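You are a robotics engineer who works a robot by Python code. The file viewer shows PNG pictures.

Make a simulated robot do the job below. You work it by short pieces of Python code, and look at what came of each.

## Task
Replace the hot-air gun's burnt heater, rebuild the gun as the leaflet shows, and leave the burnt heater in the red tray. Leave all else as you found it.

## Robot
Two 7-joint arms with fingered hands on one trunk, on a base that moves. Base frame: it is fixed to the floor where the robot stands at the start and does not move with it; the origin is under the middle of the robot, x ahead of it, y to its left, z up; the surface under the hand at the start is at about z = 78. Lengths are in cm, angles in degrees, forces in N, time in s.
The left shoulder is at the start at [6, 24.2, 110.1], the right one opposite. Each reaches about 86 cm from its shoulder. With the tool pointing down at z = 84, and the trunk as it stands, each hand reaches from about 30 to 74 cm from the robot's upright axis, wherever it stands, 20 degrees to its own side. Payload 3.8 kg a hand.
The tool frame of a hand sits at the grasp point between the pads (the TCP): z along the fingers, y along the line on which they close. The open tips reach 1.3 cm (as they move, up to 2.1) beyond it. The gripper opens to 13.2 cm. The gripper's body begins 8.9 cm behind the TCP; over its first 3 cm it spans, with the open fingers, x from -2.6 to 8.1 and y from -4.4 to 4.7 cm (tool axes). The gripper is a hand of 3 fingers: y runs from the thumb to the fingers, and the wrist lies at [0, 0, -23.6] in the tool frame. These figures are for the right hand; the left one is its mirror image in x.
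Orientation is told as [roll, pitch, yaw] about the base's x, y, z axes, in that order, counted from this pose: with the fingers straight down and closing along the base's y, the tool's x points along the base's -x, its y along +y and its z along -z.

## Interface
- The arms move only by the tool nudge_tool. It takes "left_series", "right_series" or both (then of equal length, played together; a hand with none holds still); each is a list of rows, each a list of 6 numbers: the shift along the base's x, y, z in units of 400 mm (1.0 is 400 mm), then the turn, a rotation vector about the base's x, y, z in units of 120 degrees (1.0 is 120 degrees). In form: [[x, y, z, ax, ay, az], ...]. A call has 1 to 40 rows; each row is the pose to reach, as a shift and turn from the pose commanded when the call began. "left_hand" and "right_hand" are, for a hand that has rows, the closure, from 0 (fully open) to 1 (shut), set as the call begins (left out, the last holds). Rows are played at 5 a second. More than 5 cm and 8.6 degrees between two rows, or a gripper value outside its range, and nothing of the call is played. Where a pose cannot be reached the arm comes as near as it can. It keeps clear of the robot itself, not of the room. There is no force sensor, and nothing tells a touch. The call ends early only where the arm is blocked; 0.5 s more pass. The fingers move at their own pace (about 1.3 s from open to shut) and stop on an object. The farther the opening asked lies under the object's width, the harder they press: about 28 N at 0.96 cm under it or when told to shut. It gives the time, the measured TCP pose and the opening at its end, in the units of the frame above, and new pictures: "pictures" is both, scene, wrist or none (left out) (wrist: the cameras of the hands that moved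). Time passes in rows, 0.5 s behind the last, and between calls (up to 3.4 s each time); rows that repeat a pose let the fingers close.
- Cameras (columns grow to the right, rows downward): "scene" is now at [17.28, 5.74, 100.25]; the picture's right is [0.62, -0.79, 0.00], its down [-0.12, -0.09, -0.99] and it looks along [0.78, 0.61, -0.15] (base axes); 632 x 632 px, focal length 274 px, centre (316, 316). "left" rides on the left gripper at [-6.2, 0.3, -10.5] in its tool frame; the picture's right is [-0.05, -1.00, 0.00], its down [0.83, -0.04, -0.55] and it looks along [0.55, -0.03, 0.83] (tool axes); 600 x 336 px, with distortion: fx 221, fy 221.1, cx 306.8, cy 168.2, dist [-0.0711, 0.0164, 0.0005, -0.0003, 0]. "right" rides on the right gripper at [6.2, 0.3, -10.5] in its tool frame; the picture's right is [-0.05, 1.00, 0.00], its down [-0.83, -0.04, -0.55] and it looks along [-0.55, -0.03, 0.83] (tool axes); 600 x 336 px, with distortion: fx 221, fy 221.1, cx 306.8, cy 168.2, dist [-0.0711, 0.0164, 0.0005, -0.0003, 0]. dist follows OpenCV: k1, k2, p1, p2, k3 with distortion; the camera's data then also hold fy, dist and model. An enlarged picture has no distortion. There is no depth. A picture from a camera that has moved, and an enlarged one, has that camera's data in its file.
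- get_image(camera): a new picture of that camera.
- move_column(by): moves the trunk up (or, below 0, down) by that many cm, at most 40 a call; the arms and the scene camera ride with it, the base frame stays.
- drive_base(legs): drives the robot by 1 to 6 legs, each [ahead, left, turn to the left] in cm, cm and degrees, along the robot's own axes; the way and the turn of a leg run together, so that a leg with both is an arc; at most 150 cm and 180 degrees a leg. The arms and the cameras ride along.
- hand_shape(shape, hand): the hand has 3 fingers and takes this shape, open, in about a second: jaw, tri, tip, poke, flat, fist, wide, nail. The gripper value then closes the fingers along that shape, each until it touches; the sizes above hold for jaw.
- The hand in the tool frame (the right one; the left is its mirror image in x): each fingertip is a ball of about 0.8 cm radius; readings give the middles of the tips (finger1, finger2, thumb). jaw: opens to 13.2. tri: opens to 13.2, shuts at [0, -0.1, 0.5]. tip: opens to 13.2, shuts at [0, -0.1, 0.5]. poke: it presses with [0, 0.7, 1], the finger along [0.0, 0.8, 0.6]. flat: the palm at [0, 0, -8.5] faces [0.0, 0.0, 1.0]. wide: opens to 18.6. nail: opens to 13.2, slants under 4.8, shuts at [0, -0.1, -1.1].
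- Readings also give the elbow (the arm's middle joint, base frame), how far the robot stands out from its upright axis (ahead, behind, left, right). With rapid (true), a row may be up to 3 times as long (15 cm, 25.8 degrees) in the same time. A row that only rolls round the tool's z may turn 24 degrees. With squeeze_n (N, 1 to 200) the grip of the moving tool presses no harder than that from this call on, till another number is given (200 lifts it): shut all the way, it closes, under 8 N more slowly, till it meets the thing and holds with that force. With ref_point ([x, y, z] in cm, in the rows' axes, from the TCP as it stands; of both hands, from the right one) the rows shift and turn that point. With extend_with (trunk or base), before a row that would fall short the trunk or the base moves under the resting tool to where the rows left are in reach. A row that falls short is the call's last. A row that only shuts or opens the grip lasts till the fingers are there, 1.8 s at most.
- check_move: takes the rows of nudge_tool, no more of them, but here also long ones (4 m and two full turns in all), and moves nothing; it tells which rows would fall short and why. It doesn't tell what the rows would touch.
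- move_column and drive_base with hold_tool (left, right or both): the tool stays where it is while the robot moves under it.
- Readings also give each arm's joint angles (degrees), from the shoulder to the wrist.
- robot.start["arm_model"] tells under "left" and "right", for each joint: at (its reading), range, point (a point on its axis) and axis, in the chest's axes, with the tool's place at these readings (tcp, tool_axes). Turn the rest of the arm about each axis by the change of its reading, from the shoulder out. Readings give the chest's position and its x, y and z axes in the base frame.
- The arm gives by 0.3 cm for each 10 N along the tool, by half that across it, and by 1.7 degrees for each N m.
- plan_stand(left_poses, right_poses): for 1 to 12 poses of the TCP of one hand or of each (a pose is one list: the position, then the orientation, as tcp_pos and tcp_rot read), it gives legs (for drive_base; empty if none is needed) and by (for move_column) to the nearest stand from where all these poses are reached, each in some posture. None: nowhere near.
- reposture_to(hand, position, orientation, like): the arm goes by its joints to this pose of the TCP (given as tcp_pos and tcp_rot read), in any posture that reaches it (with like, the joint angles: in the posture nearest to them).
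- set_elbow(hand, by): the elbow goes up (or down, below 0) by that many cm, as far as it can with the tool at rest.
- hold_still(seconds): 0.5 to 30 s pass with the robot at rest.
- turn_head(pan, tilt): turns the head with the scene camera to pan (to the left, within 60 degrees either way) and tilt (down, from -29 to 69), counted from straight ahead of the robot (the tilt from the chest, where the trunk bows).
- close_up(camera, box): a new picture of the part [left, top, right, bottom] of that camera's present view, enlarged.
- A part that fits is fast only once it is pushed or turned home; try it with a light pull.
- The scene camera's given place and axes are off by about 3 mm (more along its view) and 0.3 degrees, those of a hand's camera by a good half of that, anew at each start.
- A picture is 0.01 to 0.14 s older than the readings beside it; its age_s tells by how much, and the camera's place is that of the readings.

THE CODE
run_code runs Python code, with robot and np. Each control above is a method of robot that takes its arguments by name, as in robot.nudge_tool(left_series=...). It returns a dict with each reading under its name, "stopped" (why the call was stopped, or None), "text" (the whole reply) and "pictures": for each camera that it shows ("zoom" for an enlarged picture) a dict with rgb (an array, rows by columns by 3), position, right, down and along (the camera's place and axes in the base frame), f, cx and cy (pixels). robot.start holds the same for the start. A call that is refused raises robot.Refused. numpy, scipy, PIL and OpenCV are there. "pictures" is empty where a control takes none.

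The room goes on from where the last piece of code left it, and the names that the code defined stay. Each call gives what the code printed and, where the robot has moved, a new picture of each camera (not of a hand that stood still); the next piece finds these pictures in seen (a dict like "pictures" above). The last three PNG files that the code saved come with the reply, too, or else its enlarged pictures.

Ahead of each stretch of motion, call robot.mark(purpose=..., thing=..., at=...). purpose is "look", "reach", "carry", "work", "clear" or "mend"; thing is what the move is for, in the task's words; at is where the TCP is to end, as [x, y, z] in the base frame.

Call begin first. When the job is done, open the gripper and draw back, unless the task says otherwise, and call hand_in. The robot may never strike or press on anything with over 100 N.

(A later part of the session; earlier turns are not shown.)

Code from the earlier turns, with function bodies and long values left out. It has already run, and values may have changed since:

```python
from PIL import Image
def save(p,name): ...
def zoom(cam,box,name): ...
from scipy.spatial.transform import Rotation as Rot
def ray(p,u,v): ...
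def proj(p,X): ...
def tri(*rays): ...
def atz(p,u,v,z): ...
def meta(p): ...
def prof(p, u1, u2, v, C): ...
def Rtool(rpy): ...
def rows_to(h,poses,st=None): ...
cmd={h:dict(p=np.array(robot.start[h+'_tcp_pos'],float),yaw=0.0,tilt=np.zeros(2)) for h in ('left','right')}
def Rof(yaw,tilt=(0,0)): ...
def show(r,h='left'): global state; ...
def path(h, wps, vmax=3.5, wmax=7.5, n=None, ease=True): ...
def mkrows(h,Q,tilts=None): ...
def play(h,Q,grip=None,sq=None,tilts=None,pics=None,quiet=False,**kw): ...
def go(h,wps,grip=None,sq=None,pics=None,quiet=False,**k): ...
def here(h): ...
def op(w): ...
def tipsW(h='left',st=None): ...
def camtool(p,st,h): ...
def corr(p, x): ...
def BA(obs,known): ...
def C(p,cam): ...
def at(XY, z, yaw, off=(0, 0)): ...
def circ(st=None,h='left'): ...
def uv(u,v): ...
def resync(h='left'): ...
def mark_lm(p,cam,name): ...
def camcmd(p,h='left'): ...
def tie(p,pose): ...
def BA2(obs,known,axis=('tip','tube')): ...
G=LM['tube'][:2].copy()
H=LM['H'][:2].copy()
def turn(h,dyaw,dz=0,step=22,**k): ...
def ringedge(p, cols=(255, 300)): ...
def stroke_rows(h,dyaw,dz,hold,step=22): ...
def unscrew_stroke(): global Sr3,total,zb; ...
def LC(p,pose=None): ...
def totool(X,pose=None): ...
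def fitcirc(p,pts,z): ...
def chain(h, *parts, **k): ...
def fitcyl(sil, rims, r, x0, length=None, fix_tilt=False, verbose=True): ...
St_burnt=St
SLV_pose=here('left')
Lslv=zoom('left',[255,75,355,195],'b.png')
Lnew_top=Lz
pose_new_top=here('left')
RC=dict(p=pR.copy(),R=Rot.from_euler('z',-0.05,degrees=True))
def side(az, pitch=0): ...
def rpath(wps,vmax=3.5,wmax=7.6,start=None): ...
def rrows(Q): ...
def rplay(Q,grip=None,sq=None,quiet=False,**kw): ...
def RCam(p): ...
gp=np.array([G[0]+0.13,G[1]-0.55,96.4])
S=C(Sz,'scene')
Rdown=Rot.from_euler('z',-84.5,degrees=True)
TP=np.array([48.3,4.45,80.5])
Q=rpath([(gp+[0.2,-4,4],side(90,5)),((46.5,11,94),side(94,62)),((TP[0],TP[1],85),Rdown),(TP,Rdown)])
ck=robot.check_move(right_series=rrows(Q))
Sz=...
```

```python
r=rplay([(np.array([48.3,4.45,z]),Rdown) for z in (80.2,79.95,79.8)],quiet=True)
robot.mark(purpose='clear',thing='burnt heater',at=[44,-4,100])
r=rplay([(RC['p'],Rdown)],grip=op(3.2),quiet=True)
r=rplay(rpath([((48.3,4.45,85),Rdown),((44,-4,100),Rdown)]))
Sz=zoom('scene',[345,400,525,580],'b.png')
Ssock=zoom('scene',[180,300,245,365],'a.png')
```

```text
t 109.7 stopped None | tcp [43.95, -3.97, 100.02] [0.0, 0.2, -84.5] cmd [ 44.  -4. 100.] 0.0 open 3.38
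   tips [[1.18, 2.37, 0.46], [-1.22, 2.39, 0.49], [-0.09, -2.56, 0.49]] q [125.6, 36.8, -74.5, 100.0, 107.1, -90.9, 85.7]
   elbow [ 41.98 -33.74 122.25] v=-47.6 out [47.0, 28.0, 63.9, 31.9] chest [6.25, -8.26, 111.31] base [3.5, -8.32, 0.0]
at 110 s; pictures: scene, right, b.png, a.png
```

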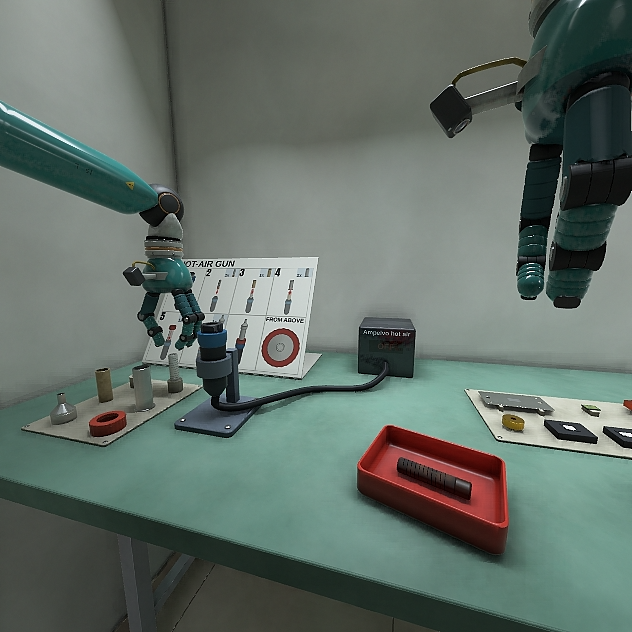

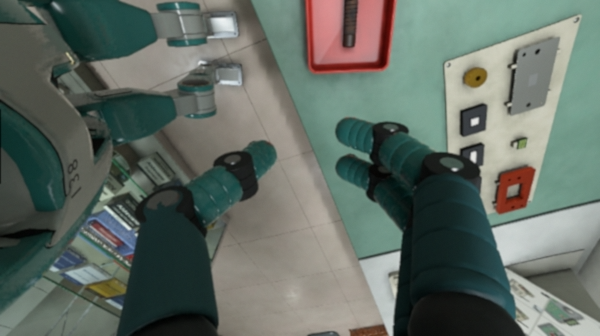

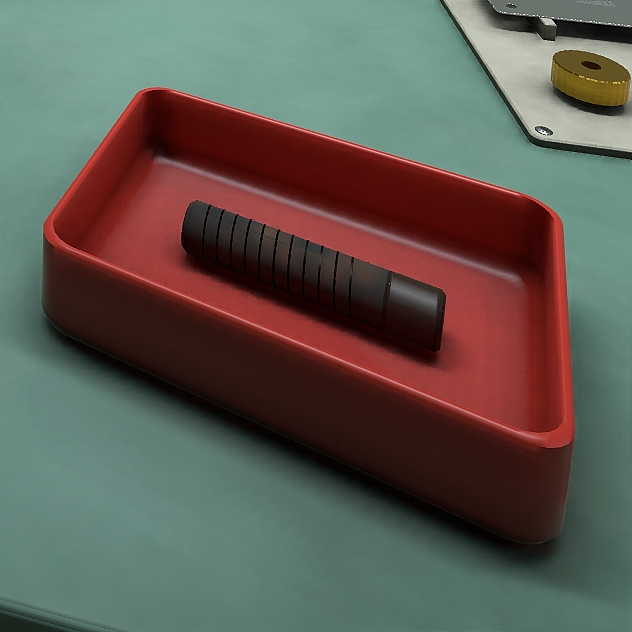

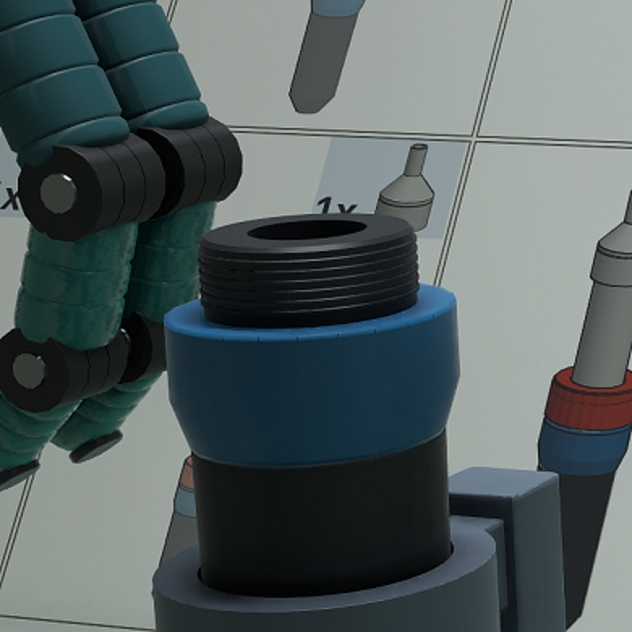

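```python
Hn=atz(LC(Lnew_top,pose_new_top),305,215.5,85.6)[:2]; print(Hn,H)
robot.mark(purpose='reach',thing='new heater',at=[Hn[0],Hn[1],82.9])
r=go('left',[at(Hn,82.9,205,(0.0,0.25))],vmax=2.2,quiet=True)
r=play('left',[here('left')],grip=1.0,sq=16)
print(circ())
Lz=zoom('left',[255,85,355,215],'b.png')
Sz=zoom('scene',[135,335,205,405],'a.png')
```

```text
[43.224 49.094] [43.224 49.032]
t 112.8 stopped None | tcp [43.13, 49.33, 82.9] [-0.1, -0.1, -155.0] cmd [43.118 49.321 82.9  ] 205.0 open 0.79
   tips [[-1.15, 1.12, 0.51], [1.22, 0.86, 0.49], [0.02, -1.21, 0.36]] q [-28.8, 115.8, 19.2, 86.8, -63.0, 58.8, 111.4]
   elbow [ 17.25  44.97 121.03] v=34.4 out [47.0, 28.0, 63.4, 31.9] chest [6.34, -8.31, 111.11] base [3.5, -8.33, 0.0]
(array([-0.05 ,  0.214]), np.float64(1.2504834755142151))
at 113 s; pictures: scene, left, b.png, a.png
```

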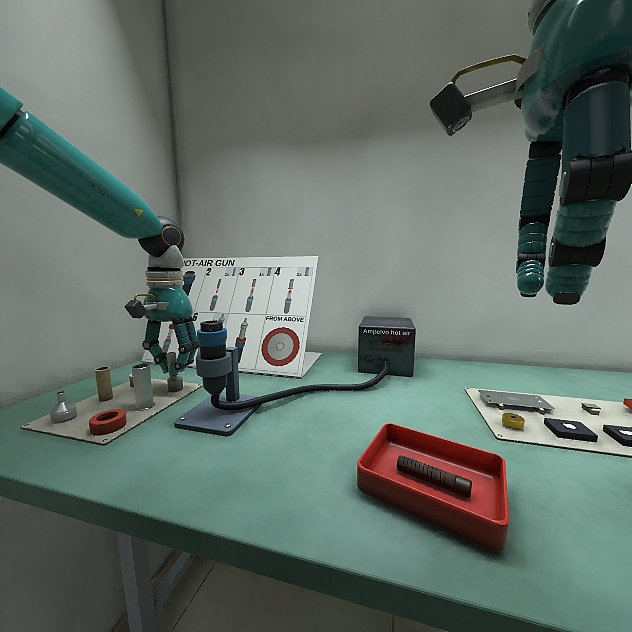

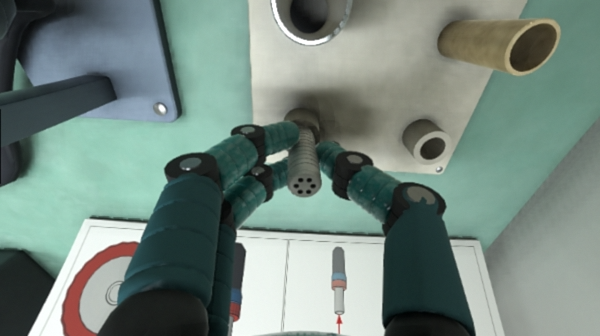

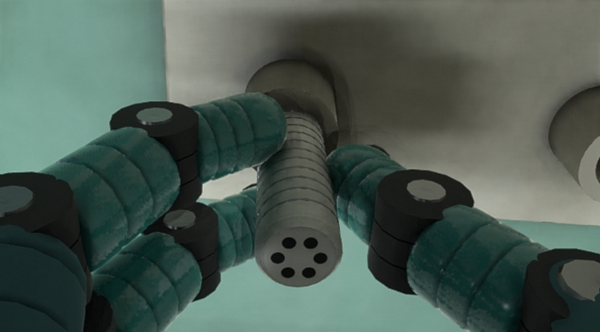

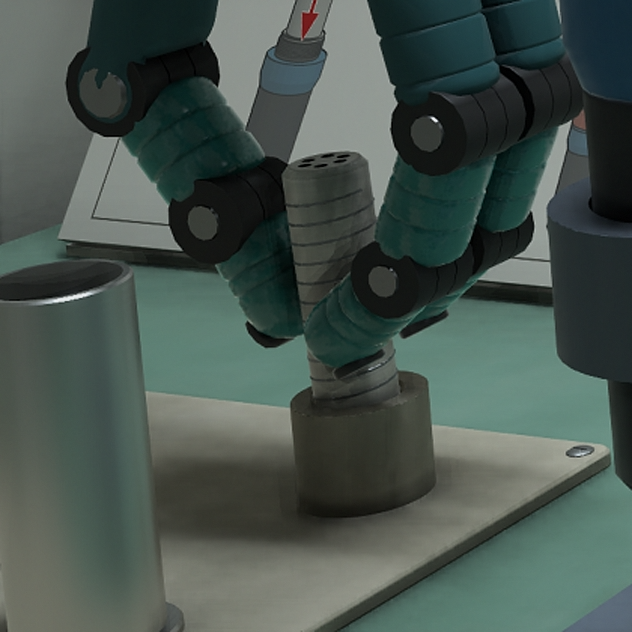

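```python
x,y,z,w=here('left')
a=at(G,0,180,(0,0.25))
robot.mark(purpose='carry',thing='new heater to the socket',at=[a[0],a[1],96.45])
Q=chain('left',[(x,y,z+dz,w) for dz in (0.3,0.9,1.7,2.7)],('path',[(x,y-0.3,91,203),(43,44,99,193),(42.7,37,100.2,183),(a[0],a[1],98.5,180)]),vmax=3)
r=play('left',Q)
Sz=zoom('scene',[170,250,255,335],'a.png')
Lz=zoom('left',[262,80,348,205],'b.png')
Lz2=zoom('left',[270,85,340,135],'c.png')
```

```text
t 116.3 stopped None | tcp [42.52, 34.25, 98.23] [-0.2, -0.3, -179.8] cmd [42.579 34.266 98.5  ] 180.0 open 0.75
   tips [[-1.15, 1.12, 0.51], [1.21, 0.8, 0.4], [0.0, -1.11, 0.3]] q [-8.9, 109.5, 39.0, 109.3, -71.1, 90.3, 118.7]
   elbow [ 15.19  45.81 120.57] v=36.0 out [47.0, 28.0, 61.6, 31.9] chest [6.21, -8.37, 111.21] base [3.5, -8.32, 0.0]
at 116 s; pictures: scene, left, a.png, b.png, c.png
```

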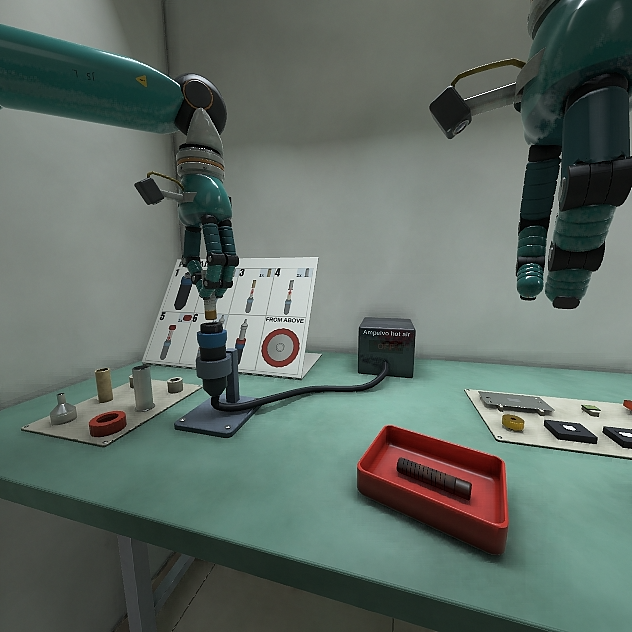

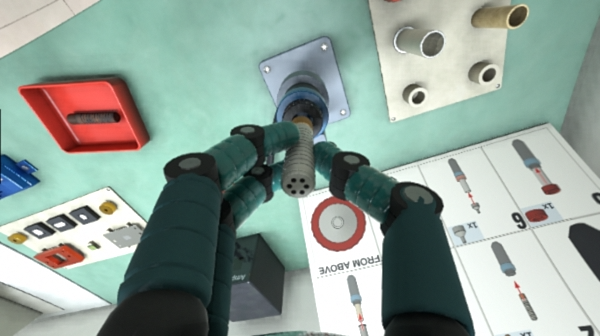

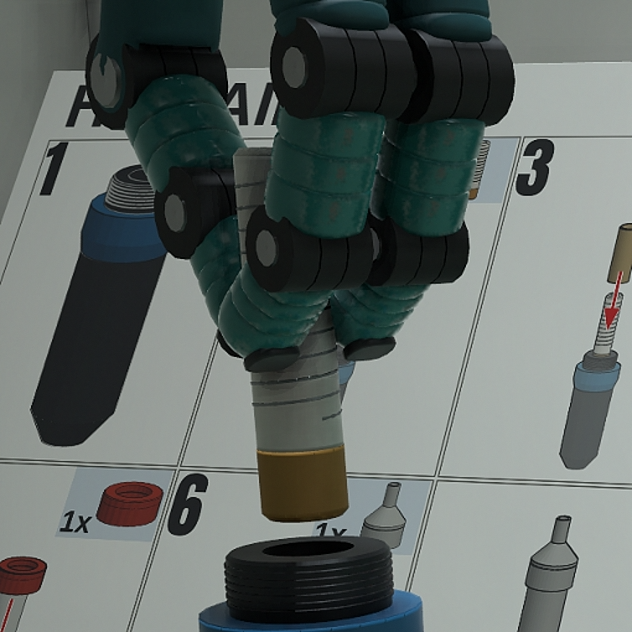

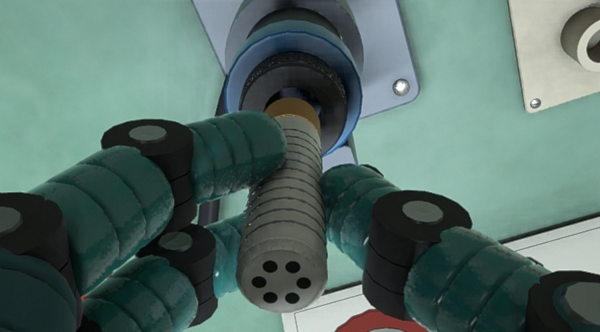

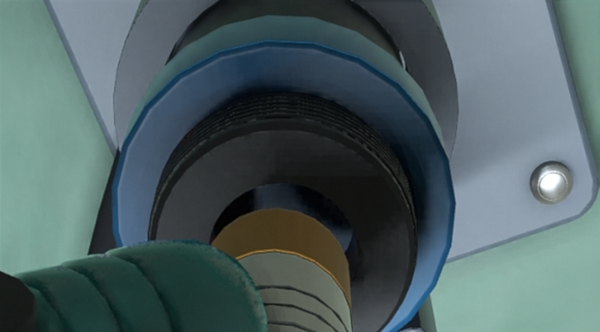

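```python
def shifted(p,d):
    q=dict(p); q['position']=np.array(p['position'])+np.array([d[0],d[1],0]); return q
L2_=LC(Lz2); L1_=LC(Lz); S=C(Sz,'scene')
cb,db=fitcirc(L2_,[(113,215),(125,147),(172,80),(280,43),(380,73),(440,140),(455,210),(440,280)],92.03); print('blue',cb,db)
cs,ds=fitcirc(L2_,[(213,232),(230,203),(283,183),(325,198),(353,232)],93.23); print('socket',cs,ds)
print('scene stub',prof(S,225,392,560,G),'socket',prof(S,262,354,547,G),'brass',prof(S,262,349,509,G),prof(S,258,345,450,G))
dL=G-cb
def latoff(S,u1,u2,v,Cc):
    o,d=ray(S,(u1+u2)/2,v); n=np.array([d[1],-d[0]])/np.linalg.norm(d[:2]); return -((o[:2]-Cc)@n)*n
dS=latoff(S,225,392,560,G); print(dL,dS)
L2s=shifted(L2_,dL);L1s=shifted(L1_,dL);Ss=shifted(S,dS)
xh=fitcyl([(Ss,q) for q in [(234,155),(252,400),(258,452),(262,510),(339,370),(345,447),(349,505)]]+[(L2s,(349,280)),(L1s,(327,270)),(L1s,(237,270))],
 [(Ss,(300,522),0.0,0.7)]+[(L2s,q,0.12,0.805) for q in [(210,245),(240,217),(280,208),(320,222)]]+[(L2s,q,1.3,0.805) for q in [(237,258),(270,249),(320,266),(345,297)]]
 +[(L1s,q,7.2,0.42) for q in [(270,267),(293,267),(303,283),(292,298),(270,297),(260,282)]],0.8,[G[0],G[1],94.0])
print('need',G-xh[:2])
```

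```text
blue [42.715 34.088] 4.242421847521167
socket [42.7   34.079] 1.713718775788783
scene stub dia 3.11 off -0.02 z 92.98 socket dia 1.71 off -0.03 z 93.24 brass dia 1.61 off -0.04 z 94.00 dia 1.61 off -0.05 z 95.19
[-0.136 -0.072] [ 0.037 -0.022]
bottom [42.525 33.935 93.911] tilt deg [-0.543 -0.314] res [ 0.05  0.04 -0.01 -0.01 -0.01  0.01  0.02  0.02 -0.    0.01  0.03  0.01  0.    0.01  0.02 -0.01 -0.   -0.02 -0.   -0.04 -0.04 -0.05 -0.01 -0.   -0.03]
need [0.054 0.081]
at 116 s; pictures: none, as the robot has not moved
```

```python
x,y,z,w=here('left'); x+=0.04; y+=0.06
robot.mark(purpose='work',thing='new heater: push it home in the socket',at=[x,y,96.3])
r=play('left',[(x,y,zz,w) for zz in (98.35,98.1,97.85,97.6,97.35,97.1)])
Sz=zoom('scene',[170,250,255,335],'a.png')
Lz=zoom('left',[262,80,348,205],'b.png')
```

```text
t 117.9 stopped None | tcp [42.67, 34.35, 97.09] [-0.1, -0.3, -179.8] cmd [42.619 34.326 97.1  ] 180.0 open 0.75
   tips [[-1.15, 1.12, 0.51], [1.21, 0.8, 0.4], [0.0, -1.11, 0.3]] q [-9.8, 109.6, 37.7, 109.7, -71.8, 88.1, 118.5]
   elbow [ 14.9   45.85 120.88] v=36.2 out [47.0, 28.0, 61.6, 31.9] chest [6.21, -8.38, 111.21] base [3.5, -8.32, 0.0]
at 118 s; pictures: scene, left, a.png, b.png
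```

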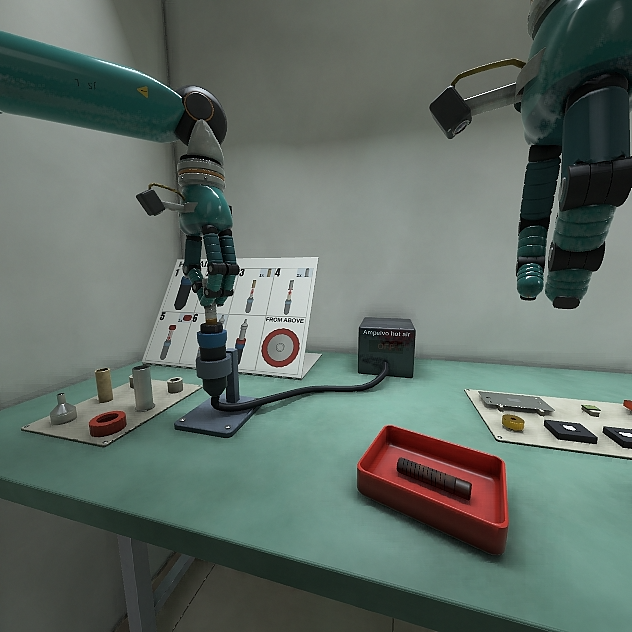

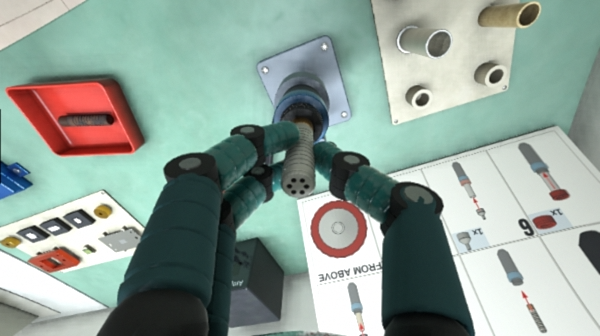

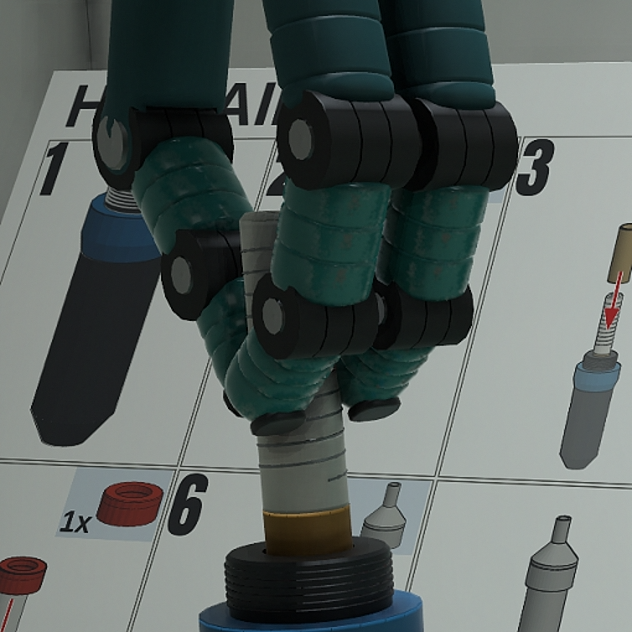

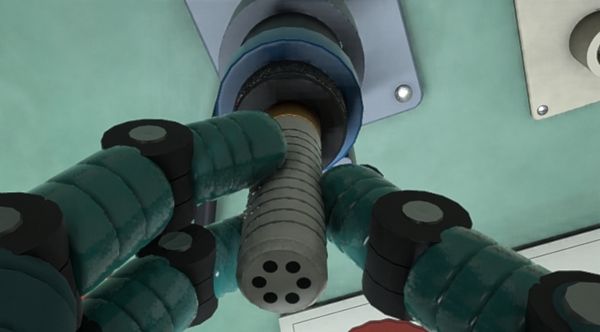

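```python
x,y,z,w=here('left')
r=play('left',[(x,y,zz,w) for zz in (96.9,96.7,96.5,96.3,96.15,96.15)])
Sz=zoom('scene',[170,250,255,335],'a.png')
Lz=zoom('left',[262,80,348,205],'b.png')
Sk=zoom('scene',[190,300,235,345],'c.png')
```

```text
t 119.2 stopped None | tcp [42.74, 34.32, 96.41] [-0.2, -0.2, -179.8] cmd [42.619 34.326 96.15 ] 180.0 open 0.67
   tips [[-1.15, 1.12, 0.51], [1.23, 0.78, 0.5], [0.0, -1.11, 0.3]] q [-10.3, 109.9, 36.8, 110.0, -72.1, 86.6, 118.4]
   elbow [ 15.32  45.59 120.96] v=35.8 out [47.0, 28.0, 61.6, 31.9] chest [6.16, -8.39, 111.22] base [3.5, -8.32, 0.0]
at 119 s; pictures: scene, left, a.png, b.png, c.png
```

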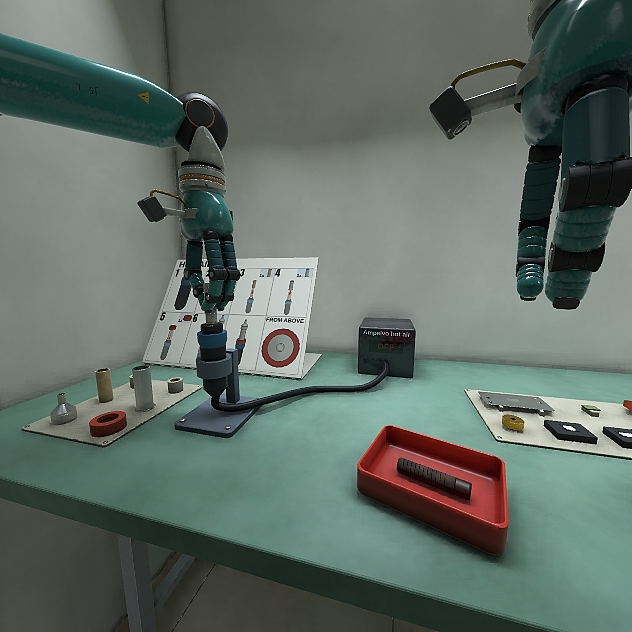

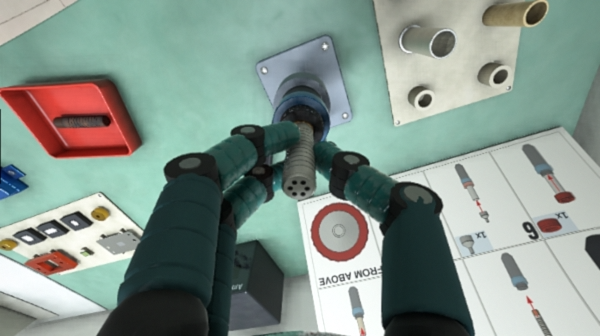

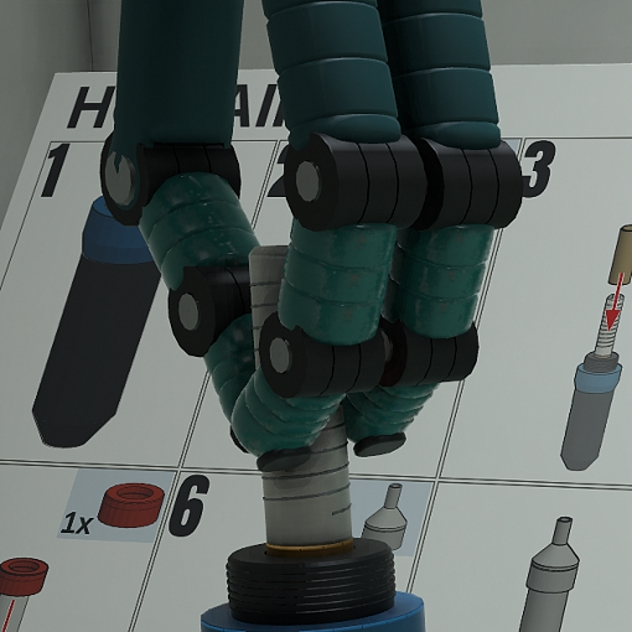

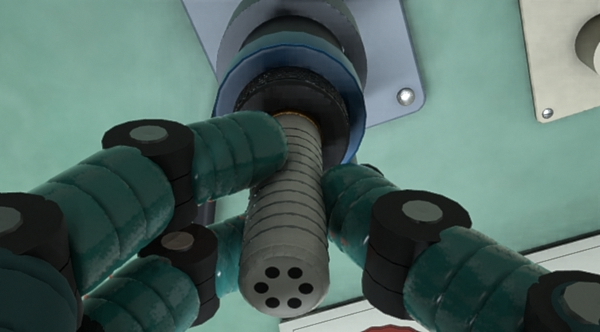

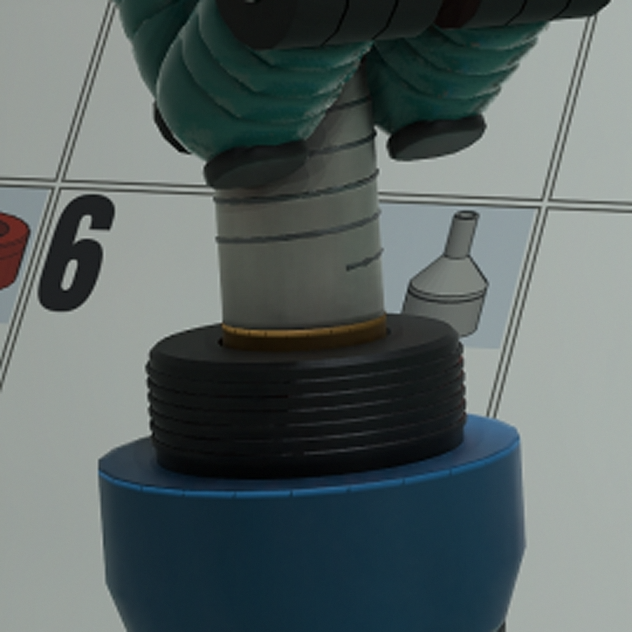

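```python
print('new top',prof(C(Sz,'scene'),250,334,246,G),' old top',prof(C(St_burnt,'scene'),238,338,92,G))
Image.fromarray(St_burnt['rgb'][340:540,210:410]).resize((600,600),Image.BICUBIC).point(lambda v:min(255,int(v*2))).save('a.png')
robot.mark(purpose='work',thing='new heater: try it with a light pull',at=[x,y,96.7])
r=play('left',[(x,y,zz,w) for zz in (96.35,96.55,96.7,96.7)])
Sk2=zoom('scene',[190,300,235,345],'c.png')
Sz2=zoom('scene',[170,250,255,335],'b.png')
```

```text
new top dia 1.53 off -0.02 z 99.24  old top dia 1.60 off -0.02 z 99.24
t 120.1 stopped None | tcp [42.62, 34.25, 96.46] [-0.2, -0.3, -179.7] cmd [42.619 34.326 96.7  ] 180.0 open 0.65
   tips [[-1.15, 1.12, 0.51], [1.21, 0.84, 0.48], [0.0, -1.11, 0.3]] q [-10.0, 109.6, 37.0, 110.1, -72.1, 87.2, 118.7]
   elbow [ 14.98  45.84 120.86] v=36.1 out [47.0, 28.0, 61.7, 31.9] chest [6.4, -8.28, 111.26] base [3.5, -8.32, -0.1]
at 120 s; pictures: scene, a.png, c.png, b.png
```

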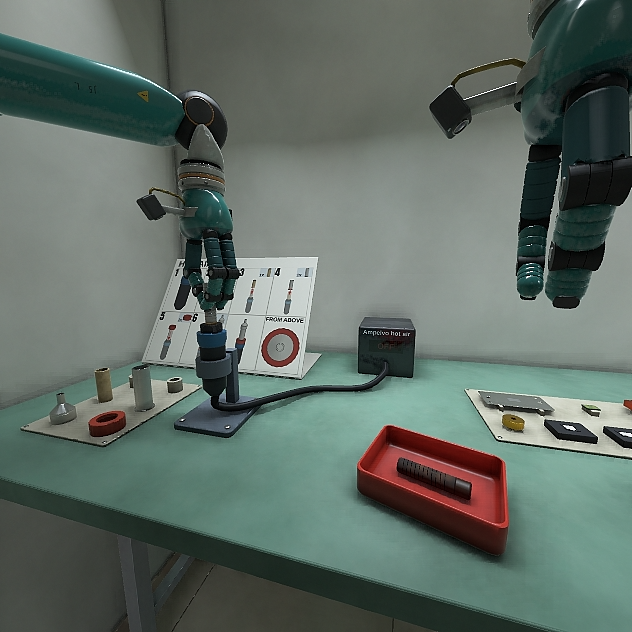

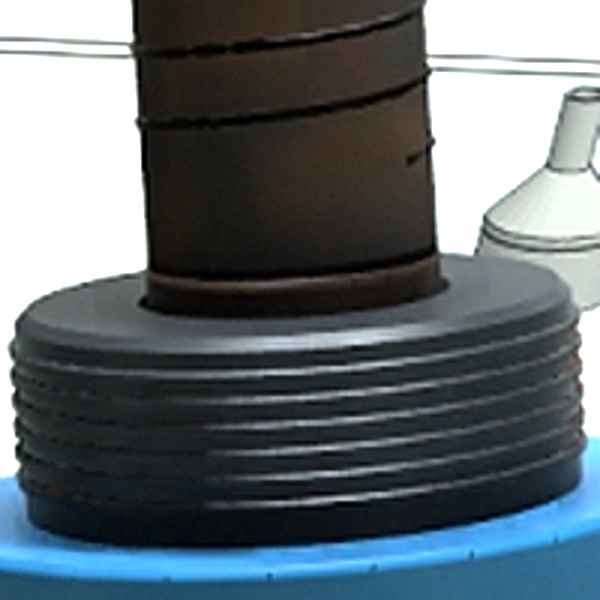

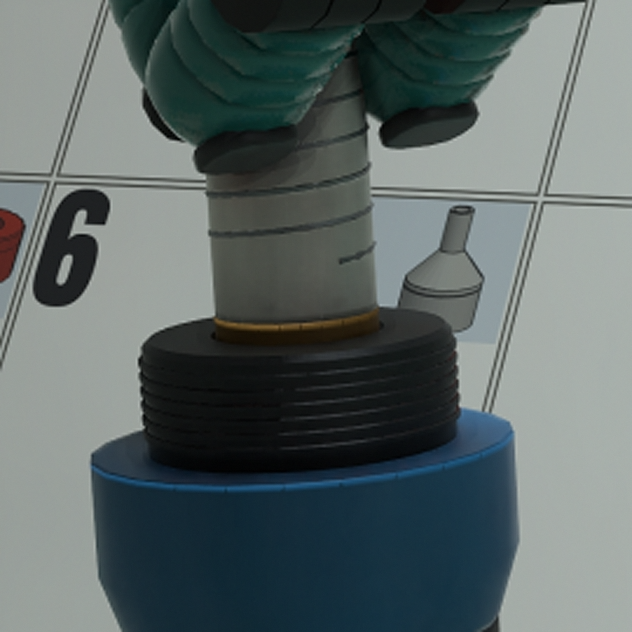

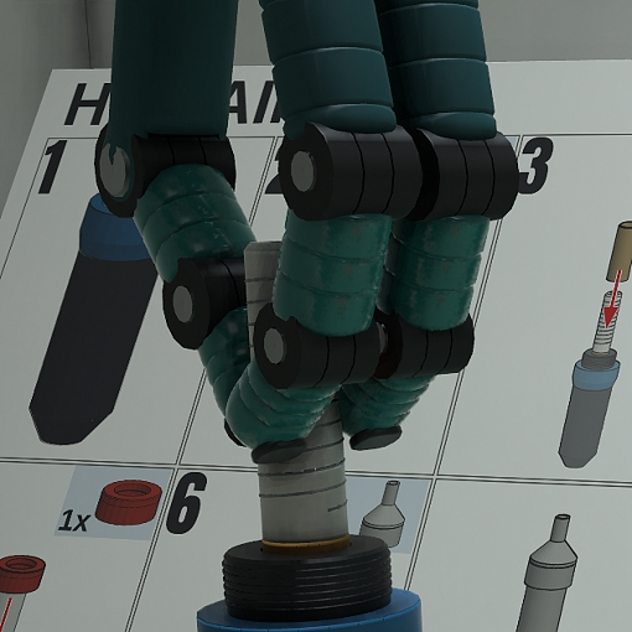

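```python
c,d=fitcirc(LC(Lslv,SLV_pose),[(230,272),(345,277),(288,233),(288,316)],83.96); print(c,d); SLV=c
x,y,z,w=here('left')
robot.mark(purpose='clear',thing='new heater',at=[x,y,102])
r=play('left',[(x,y,96.5,w),(x,y,96.5,w),(x,y,96.5,w)],grip=op(3.6),quiet=True)
robot.mark(purpose='reach',thing='mica sleeve',at=[SLV[0],SLV[1],81.8])
r=go('left',[(x,y,101.3,181),(41,38,102,186),(36,50,93,200),(SLV[0],SLV[1],88.5,205),(SLV[0],SLV[1],86.6,205)],vmax=3.2)
Lz=zoom('left',[260,85,350,165],'a.png')
Sz=zoom('scene',[70,345,140,415],'b.png')
St=zoom('scene',[175,270,250,345],'c.png')
```

```text
[33.942 54.749] 1.9622833780602298
t 124.3 stopped None | tcp [33.96, 54.72, 86.44] [0.1, -0.1, -154.7] cmd [33.942 54.749 86.6  ] 205.0 open 3.72
   tips [[-1.26, 2.58, 0.47], [1.17, 2.56, 0.5], [-0.04, -2.74, 0.38]] q [-19.8, 81.7, 43.7, 93.3, -92.8, 92.4, 108.1]
   elbow [  4.85  48.27 108.98] v=42.4 out [47.0, 28.0, 69.6, 31.9] chest [6.32, -8.22, 110.99] base [3.5, -8.32, 0.0]
at 124 s; pictures: scene, left, a.png, b.png, c.png
```

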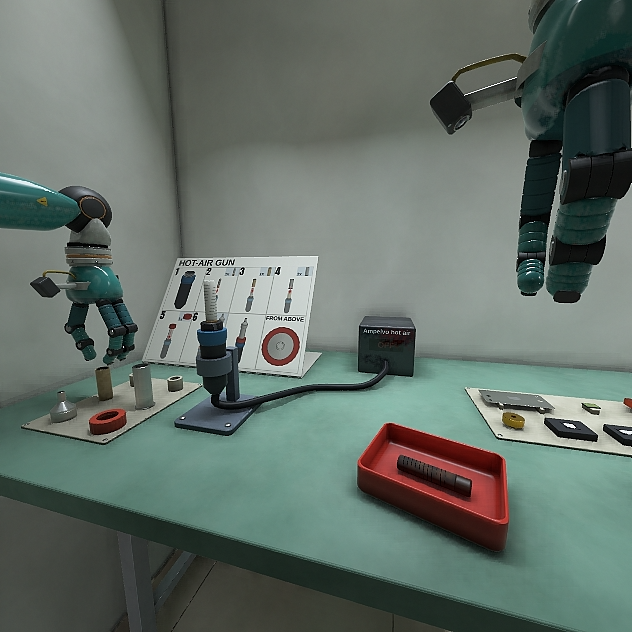

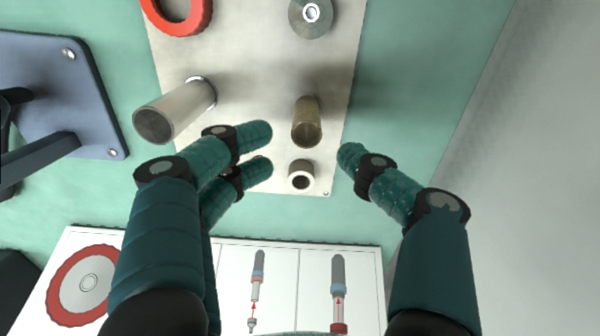

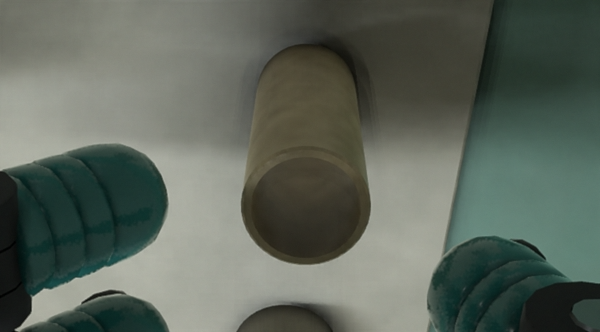

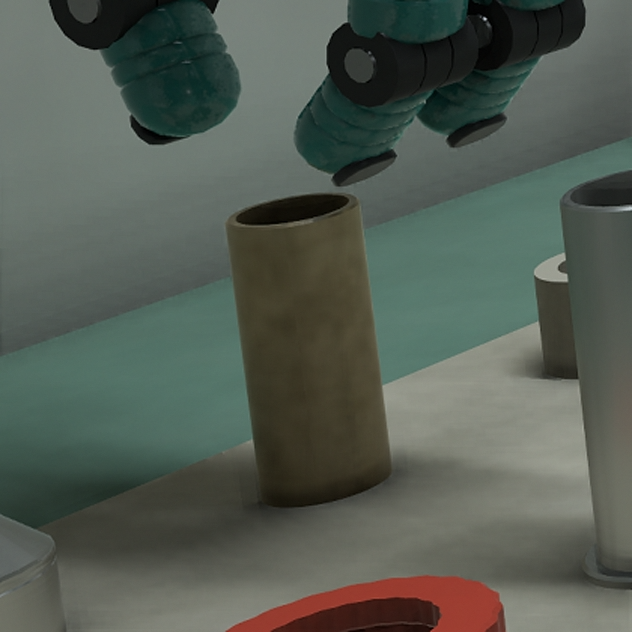

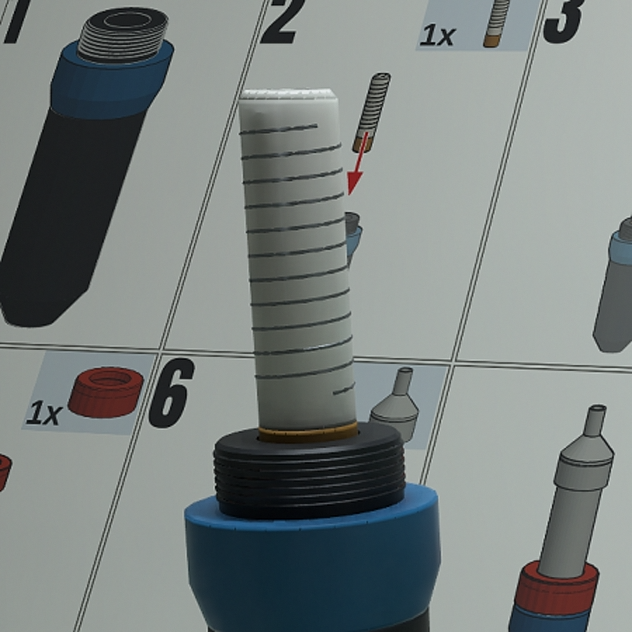

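```python
c,d=fitcirc(LC(Lz),[(241,205),(371,205),(306,146),(306,265)],83.98); print(c,d)
print(prof(C(Sz,'scene'),226,360,209,c),prof(C(Sz,'scene'),259,391,483,c))
print('new top',prof(C(St,'scene'),238,338,88,G))
SLV=c
r=go('left',[at(SLV,81.8,205,(0.0,0.19))],vmax=2.0,quiet=True)
r=play('left',[here('left')],grip=1.0,sq=6)
print(circ())
Lz=zoom('left',[255,85,355,215],'b.png')
Sz=zoom('scene',[70,345,140,415],'a.png')
```

```text
[33.833 54.723] 2.0809394735678635
dia 2.01 off -0.15 z 83.97 dia 2.01 off -0.18 z 78.36
new top dia 1.60 off -0.02 z 99.27
t 127.0 stopped None | tcp [33.78, 54.94, 81.74] [0.1, 0.0, -154.7] cmd [33.752 54.895 81.8  ] 205.0 open 1.4
   tips [[-1.29, 1.56, 0.55], [1.24, 1.15, 0.49], [-0.05, -1.84, 0.31]] q [-17.6, 80.3, 35.4, 92.4, -94.8, 86.1, 107.5]
   elbow [  4.78  48.03 107.36] v=42.2 out [47.0, 28.0, 69.3, 31.9] chest [6.32, -8.22, 110.99] base [3.5, -8.32, 0.0]
(array([-0.242,  0.016]), np.float64(2.1320092413636775))
at 127 s; pictures: scene, left, b.png, a.png
```

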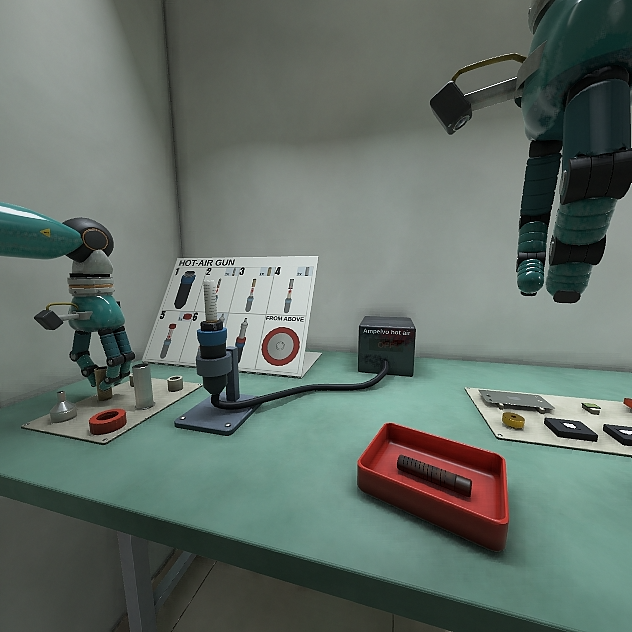

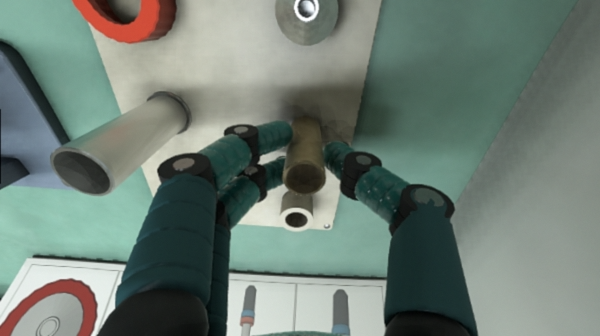

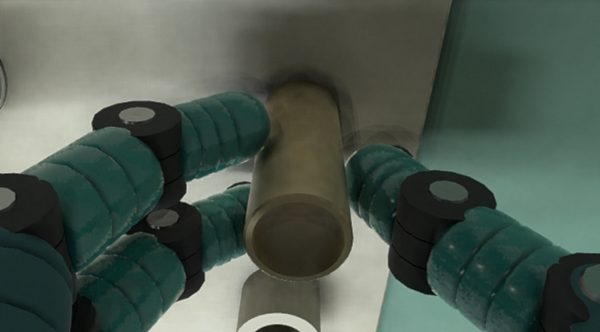

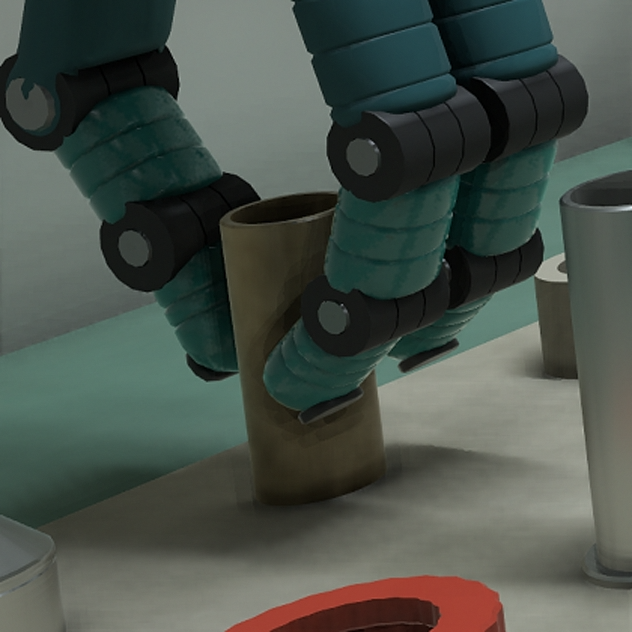

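```python
x,y,z,w=here('left')
robot.mark(purpose='carry',thing='mica sleeve over the new heater',at=[G[0],G[1]+0.2,96.7])
r=play('left',[(x,y,z+dz,w) for dz in (0.2,0.7,1.5,2.4,3.2)])
print(circ())
Lz=zoom('left',[255,85,355,215],'b.png')
Sz=zoom('scene',[70,335,140,405],'a.png')
```

```text
t 128.4 stopped None | tcp [33.75, 54.81, 85.15] [0.2, 0.1, -154.8] cmd [33.752 54.895 85.   ] 205.0 open 1.18
   tips [[-1.18, 1.39, 0.49], [1.29, 0.98, 0.47], [0.0, -1.71, 0.44]] q [-19.7, 81.1, 41.6, 93.3, -93.5, 90.4, 107.7]
   elbow [  4.5   48.2  108.53] v=42.5 out [47.0, 28.0, 69.2, 31.9] chest [6.32, -8.22, 110.99] base [3.5, -8.32, 0.0]
(array([-0.14 ,  0.011]), np.float64(1.854059329647653))
at 128 s; pictures: scene, left, b.png, a.png
```

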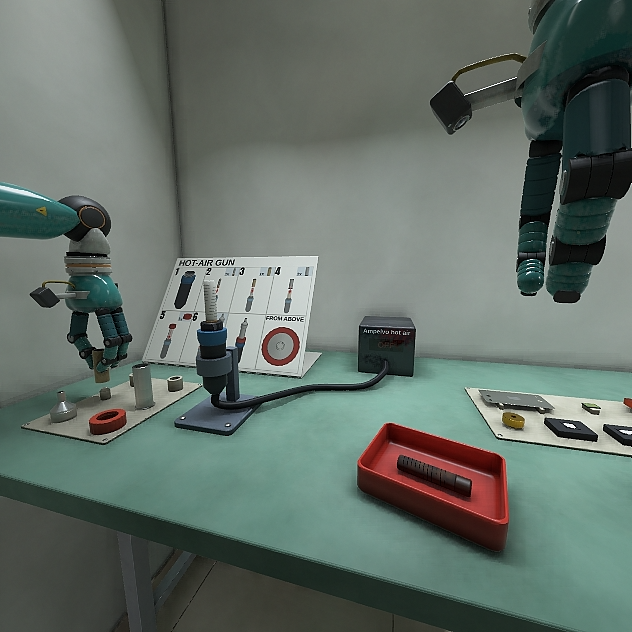

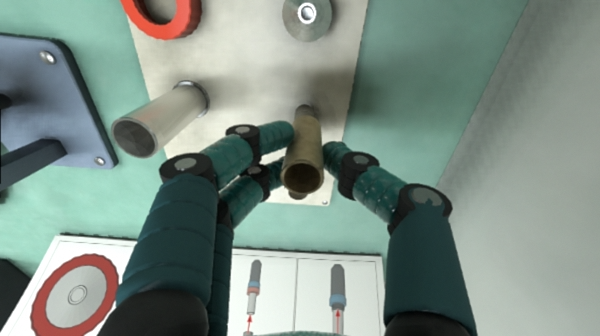

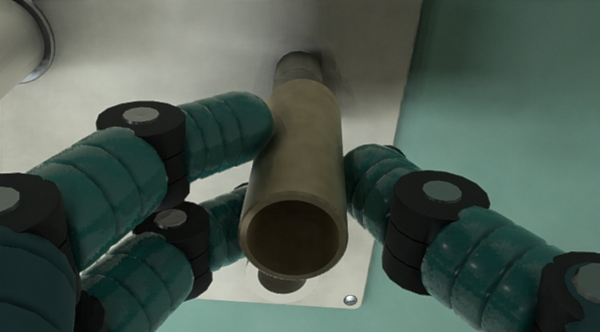

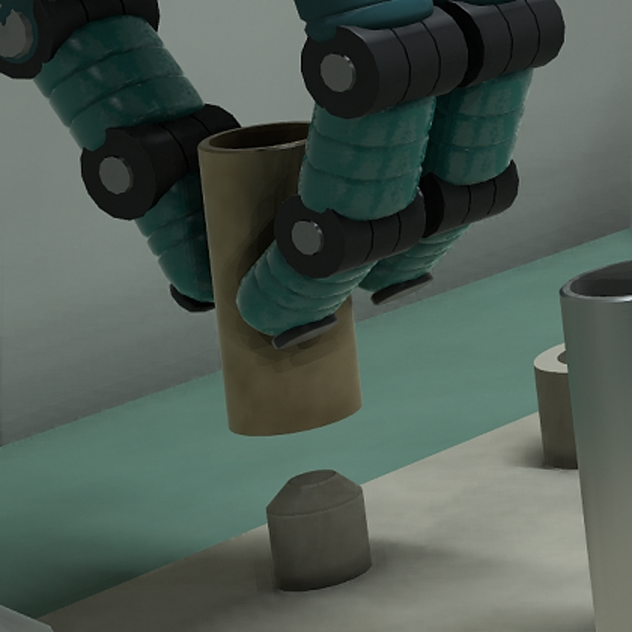

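```python
x,y,z,w=here('left')
a=at(G,0,190,(-0.14,0.02))
r=go('left',[(x+0.3,y-0.6,90,204),(38.5,44,101.5,197),(41.8,36,104.7,191),(a[0],a[1],103.3,190)],vmax=3)
print(circ())
Sz=zoom('scene',[165,222,255,312],'a.png')
Lz=zoom('left',[262,80,348,205],'b.png')
Lz2=zoom('left',[270,80,340,135],'c.png')
```

```text
t 131.5 stopped None | tcp [42.66, 34.02, 103.23] [-0.2, -0.1, -169.8] cmd [ 42.714  34.06  103.3  ] 190.0 open 1.18
   tips [[-1.18, 1.39, 0.49], [1.29, 0.98, 0.47], [0.0, -1.71, 0.44]] q [-19.6, 111.4, 57.5, 104.5, -68.3, 98.0, 128.3]
   elbow [ 15.61  45.38 121.84] v=35.5 out [47.0, 28.0, 61.0, 31.9] chest [6.3, -8.22, 111.04] base [3.5, -8.32, 0.0]
(array([-0.14 ,  0.011]), np.float64(1.854059329647653))
at 131 s; pictures: scene, left, a.png, b.png, c.png
```

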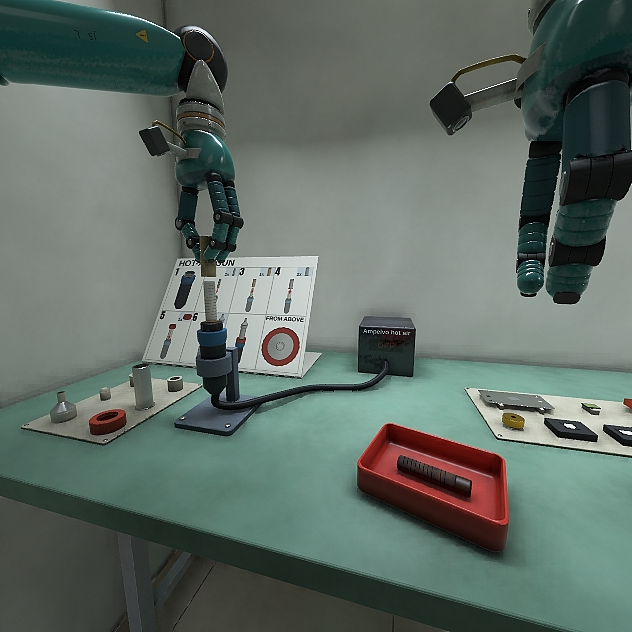

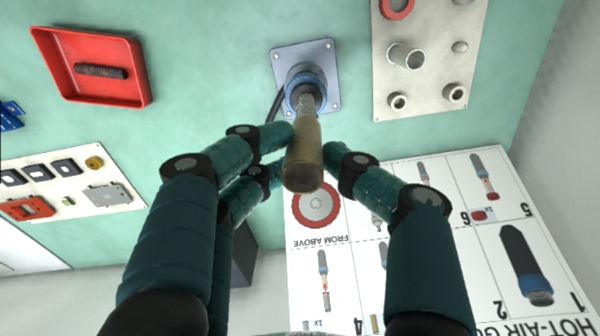

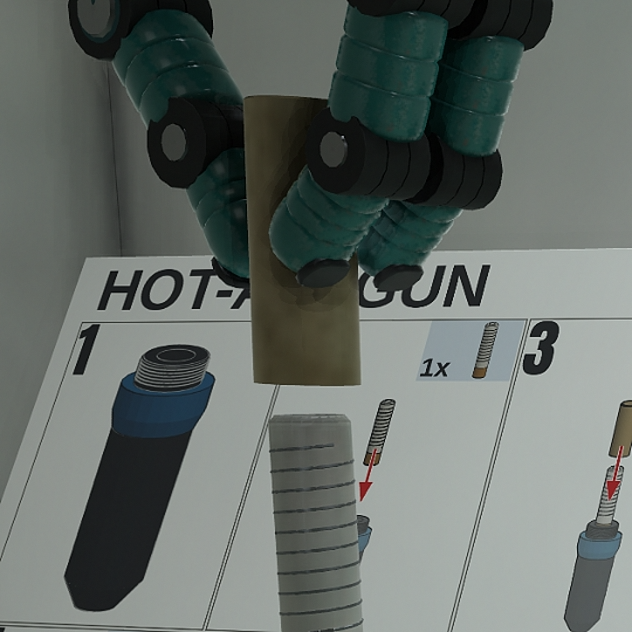

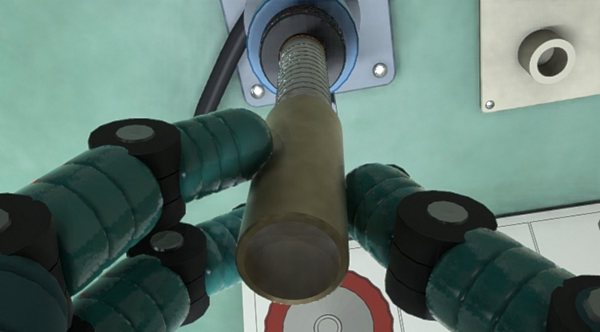

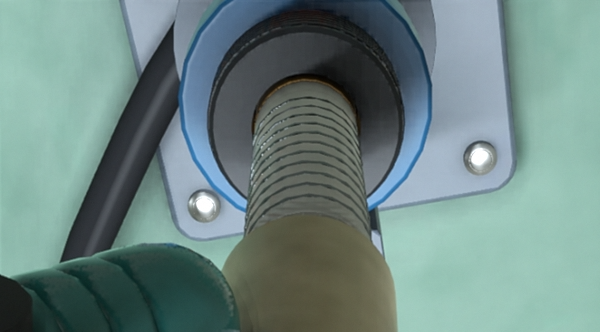

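```python
L2_=LC(Lz2); L1_=LC(Lz); S=C(Sz,'scene')
cb,db=fitcirc(L2_,[(179,100),(190,152),(215,192),(243,211),(380,203),(415,160),(431,105),(420,45),(188,50)],92.03); print('blue',cb,db)
print('hand: heater',prof(L2_,244,371,232,cb),prof(L2_,254,358,122,cb))
print('scene heater',prof(S,269,352,423,G),prof(S,279,361,600,G),'sleeve',prof(S,254,360,383,G))
dL=G-cb; dS=latoff(S,269,352,423,G); print(dL,dS)
L2s=shifted(L2_,dL);L1s=shifted(L1_,dL);Ss=shifted(S,dS)
xs=fitcyl([(Ss,q) for q in [(244,99),(249,240),(254,380),(360,382),(358,300)]]+[(L2s,(393,300)),(L2s,(398,328)),(L1s,(346,200)),(L1s,(247,200))],
 [(Ss,(307,385),0.0,1.03)]+[(L2s,q,0,1.03) for q in [(224,262),(247,233),(280,215),(310,212),(345,222),(375,250)]]
 +[(L1s,q,5.6,1.03) for q in [(237,257),(349,262),(293,212),(293,305)]],1.03,[G[0],G[1],99.87])
print('need',G-xs[:2])
```

```text
blue [42.524 34.088] 4.188723912582412
hand: heater dia 1.63 off -0.02 z 98.05 dia 1.65 off -0.02 z 93.29
scene heater dia 1.60 off -0.02 z 99.06 dia 1.60 off -0.04 z 95.38 sleeve dia 2.04 off -0.03 z 99.88
[ 0.055 -0.071] [ 0.019 -0.012]
bottom [42.576 34.006 99.889] tilt deg [ 0.873 -1.715] res [ 0.01  0.   -0.   -0.03 -0.02 -0.02  0.01 -0.01  0.01  0.02 -0.01 -0.01  0.01  0.01 -0.   -0.04 -0.02 -0.02 -0.    0.02]
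need [0.004 0.01 ]
at 131 s; pictures: none, as the robot has not moved
```

```python
def descend(xs,target,zs,frac=None,gain=1.0,**k):
    # right the held part about its lower end and shift it onto target while going down through zs
    c=cmd['left']; om=np.degrees([xs[4],-xs[3]])*gain; rz=c['p'][2]-xs[2]
    sh=np.array(target)-xs[:2]+np.radians([om[1],-om[0]])*rz
    frac=frac or [0.7]+[1]*(len(zs)-1)
    Q=[(c['p'][0]+sh[0]*f,c['p'][1]+sh[1]*f,z,c['yaw']) for f,z in zip(frac,zs)]
    return play('left',Q,tilts=[c['tilt']+om*f for f in frac],**k)
r=descend(xs,G,[103.2,103.0,102.7,102.35,101.9,101.3,100.6])
Sz=zoom('scene',[165,235,255,325],'a.png')
Lz=zoom('left',[262,80,348,205],'b.png')
```

```text
t 133.3 stopped None | tcp [42.67, 34.0, 100.53] [1.7, 0.3, -169.8] cmd [ 42.665  34.172 100.6  ] 190.0 open 1.18
   tips [[-1.18, 1.39, 0.49], [1.29, 0.98, 0.47], [0.02, -1.66, 0.44]] q [-20.8, 109.1, 55.2, 106.5, -69.3, 93.4, 127.4]
   elbow [ 14.67  45.73 120.7 ] v=36.2 out [47.0, 28.0, 61.5, 31.9] chest [6.3, -8.21, 111.04] base [3.5, -8.32, 0.0]
at 133 s; pictures: scene, left, a.png, b.png
```

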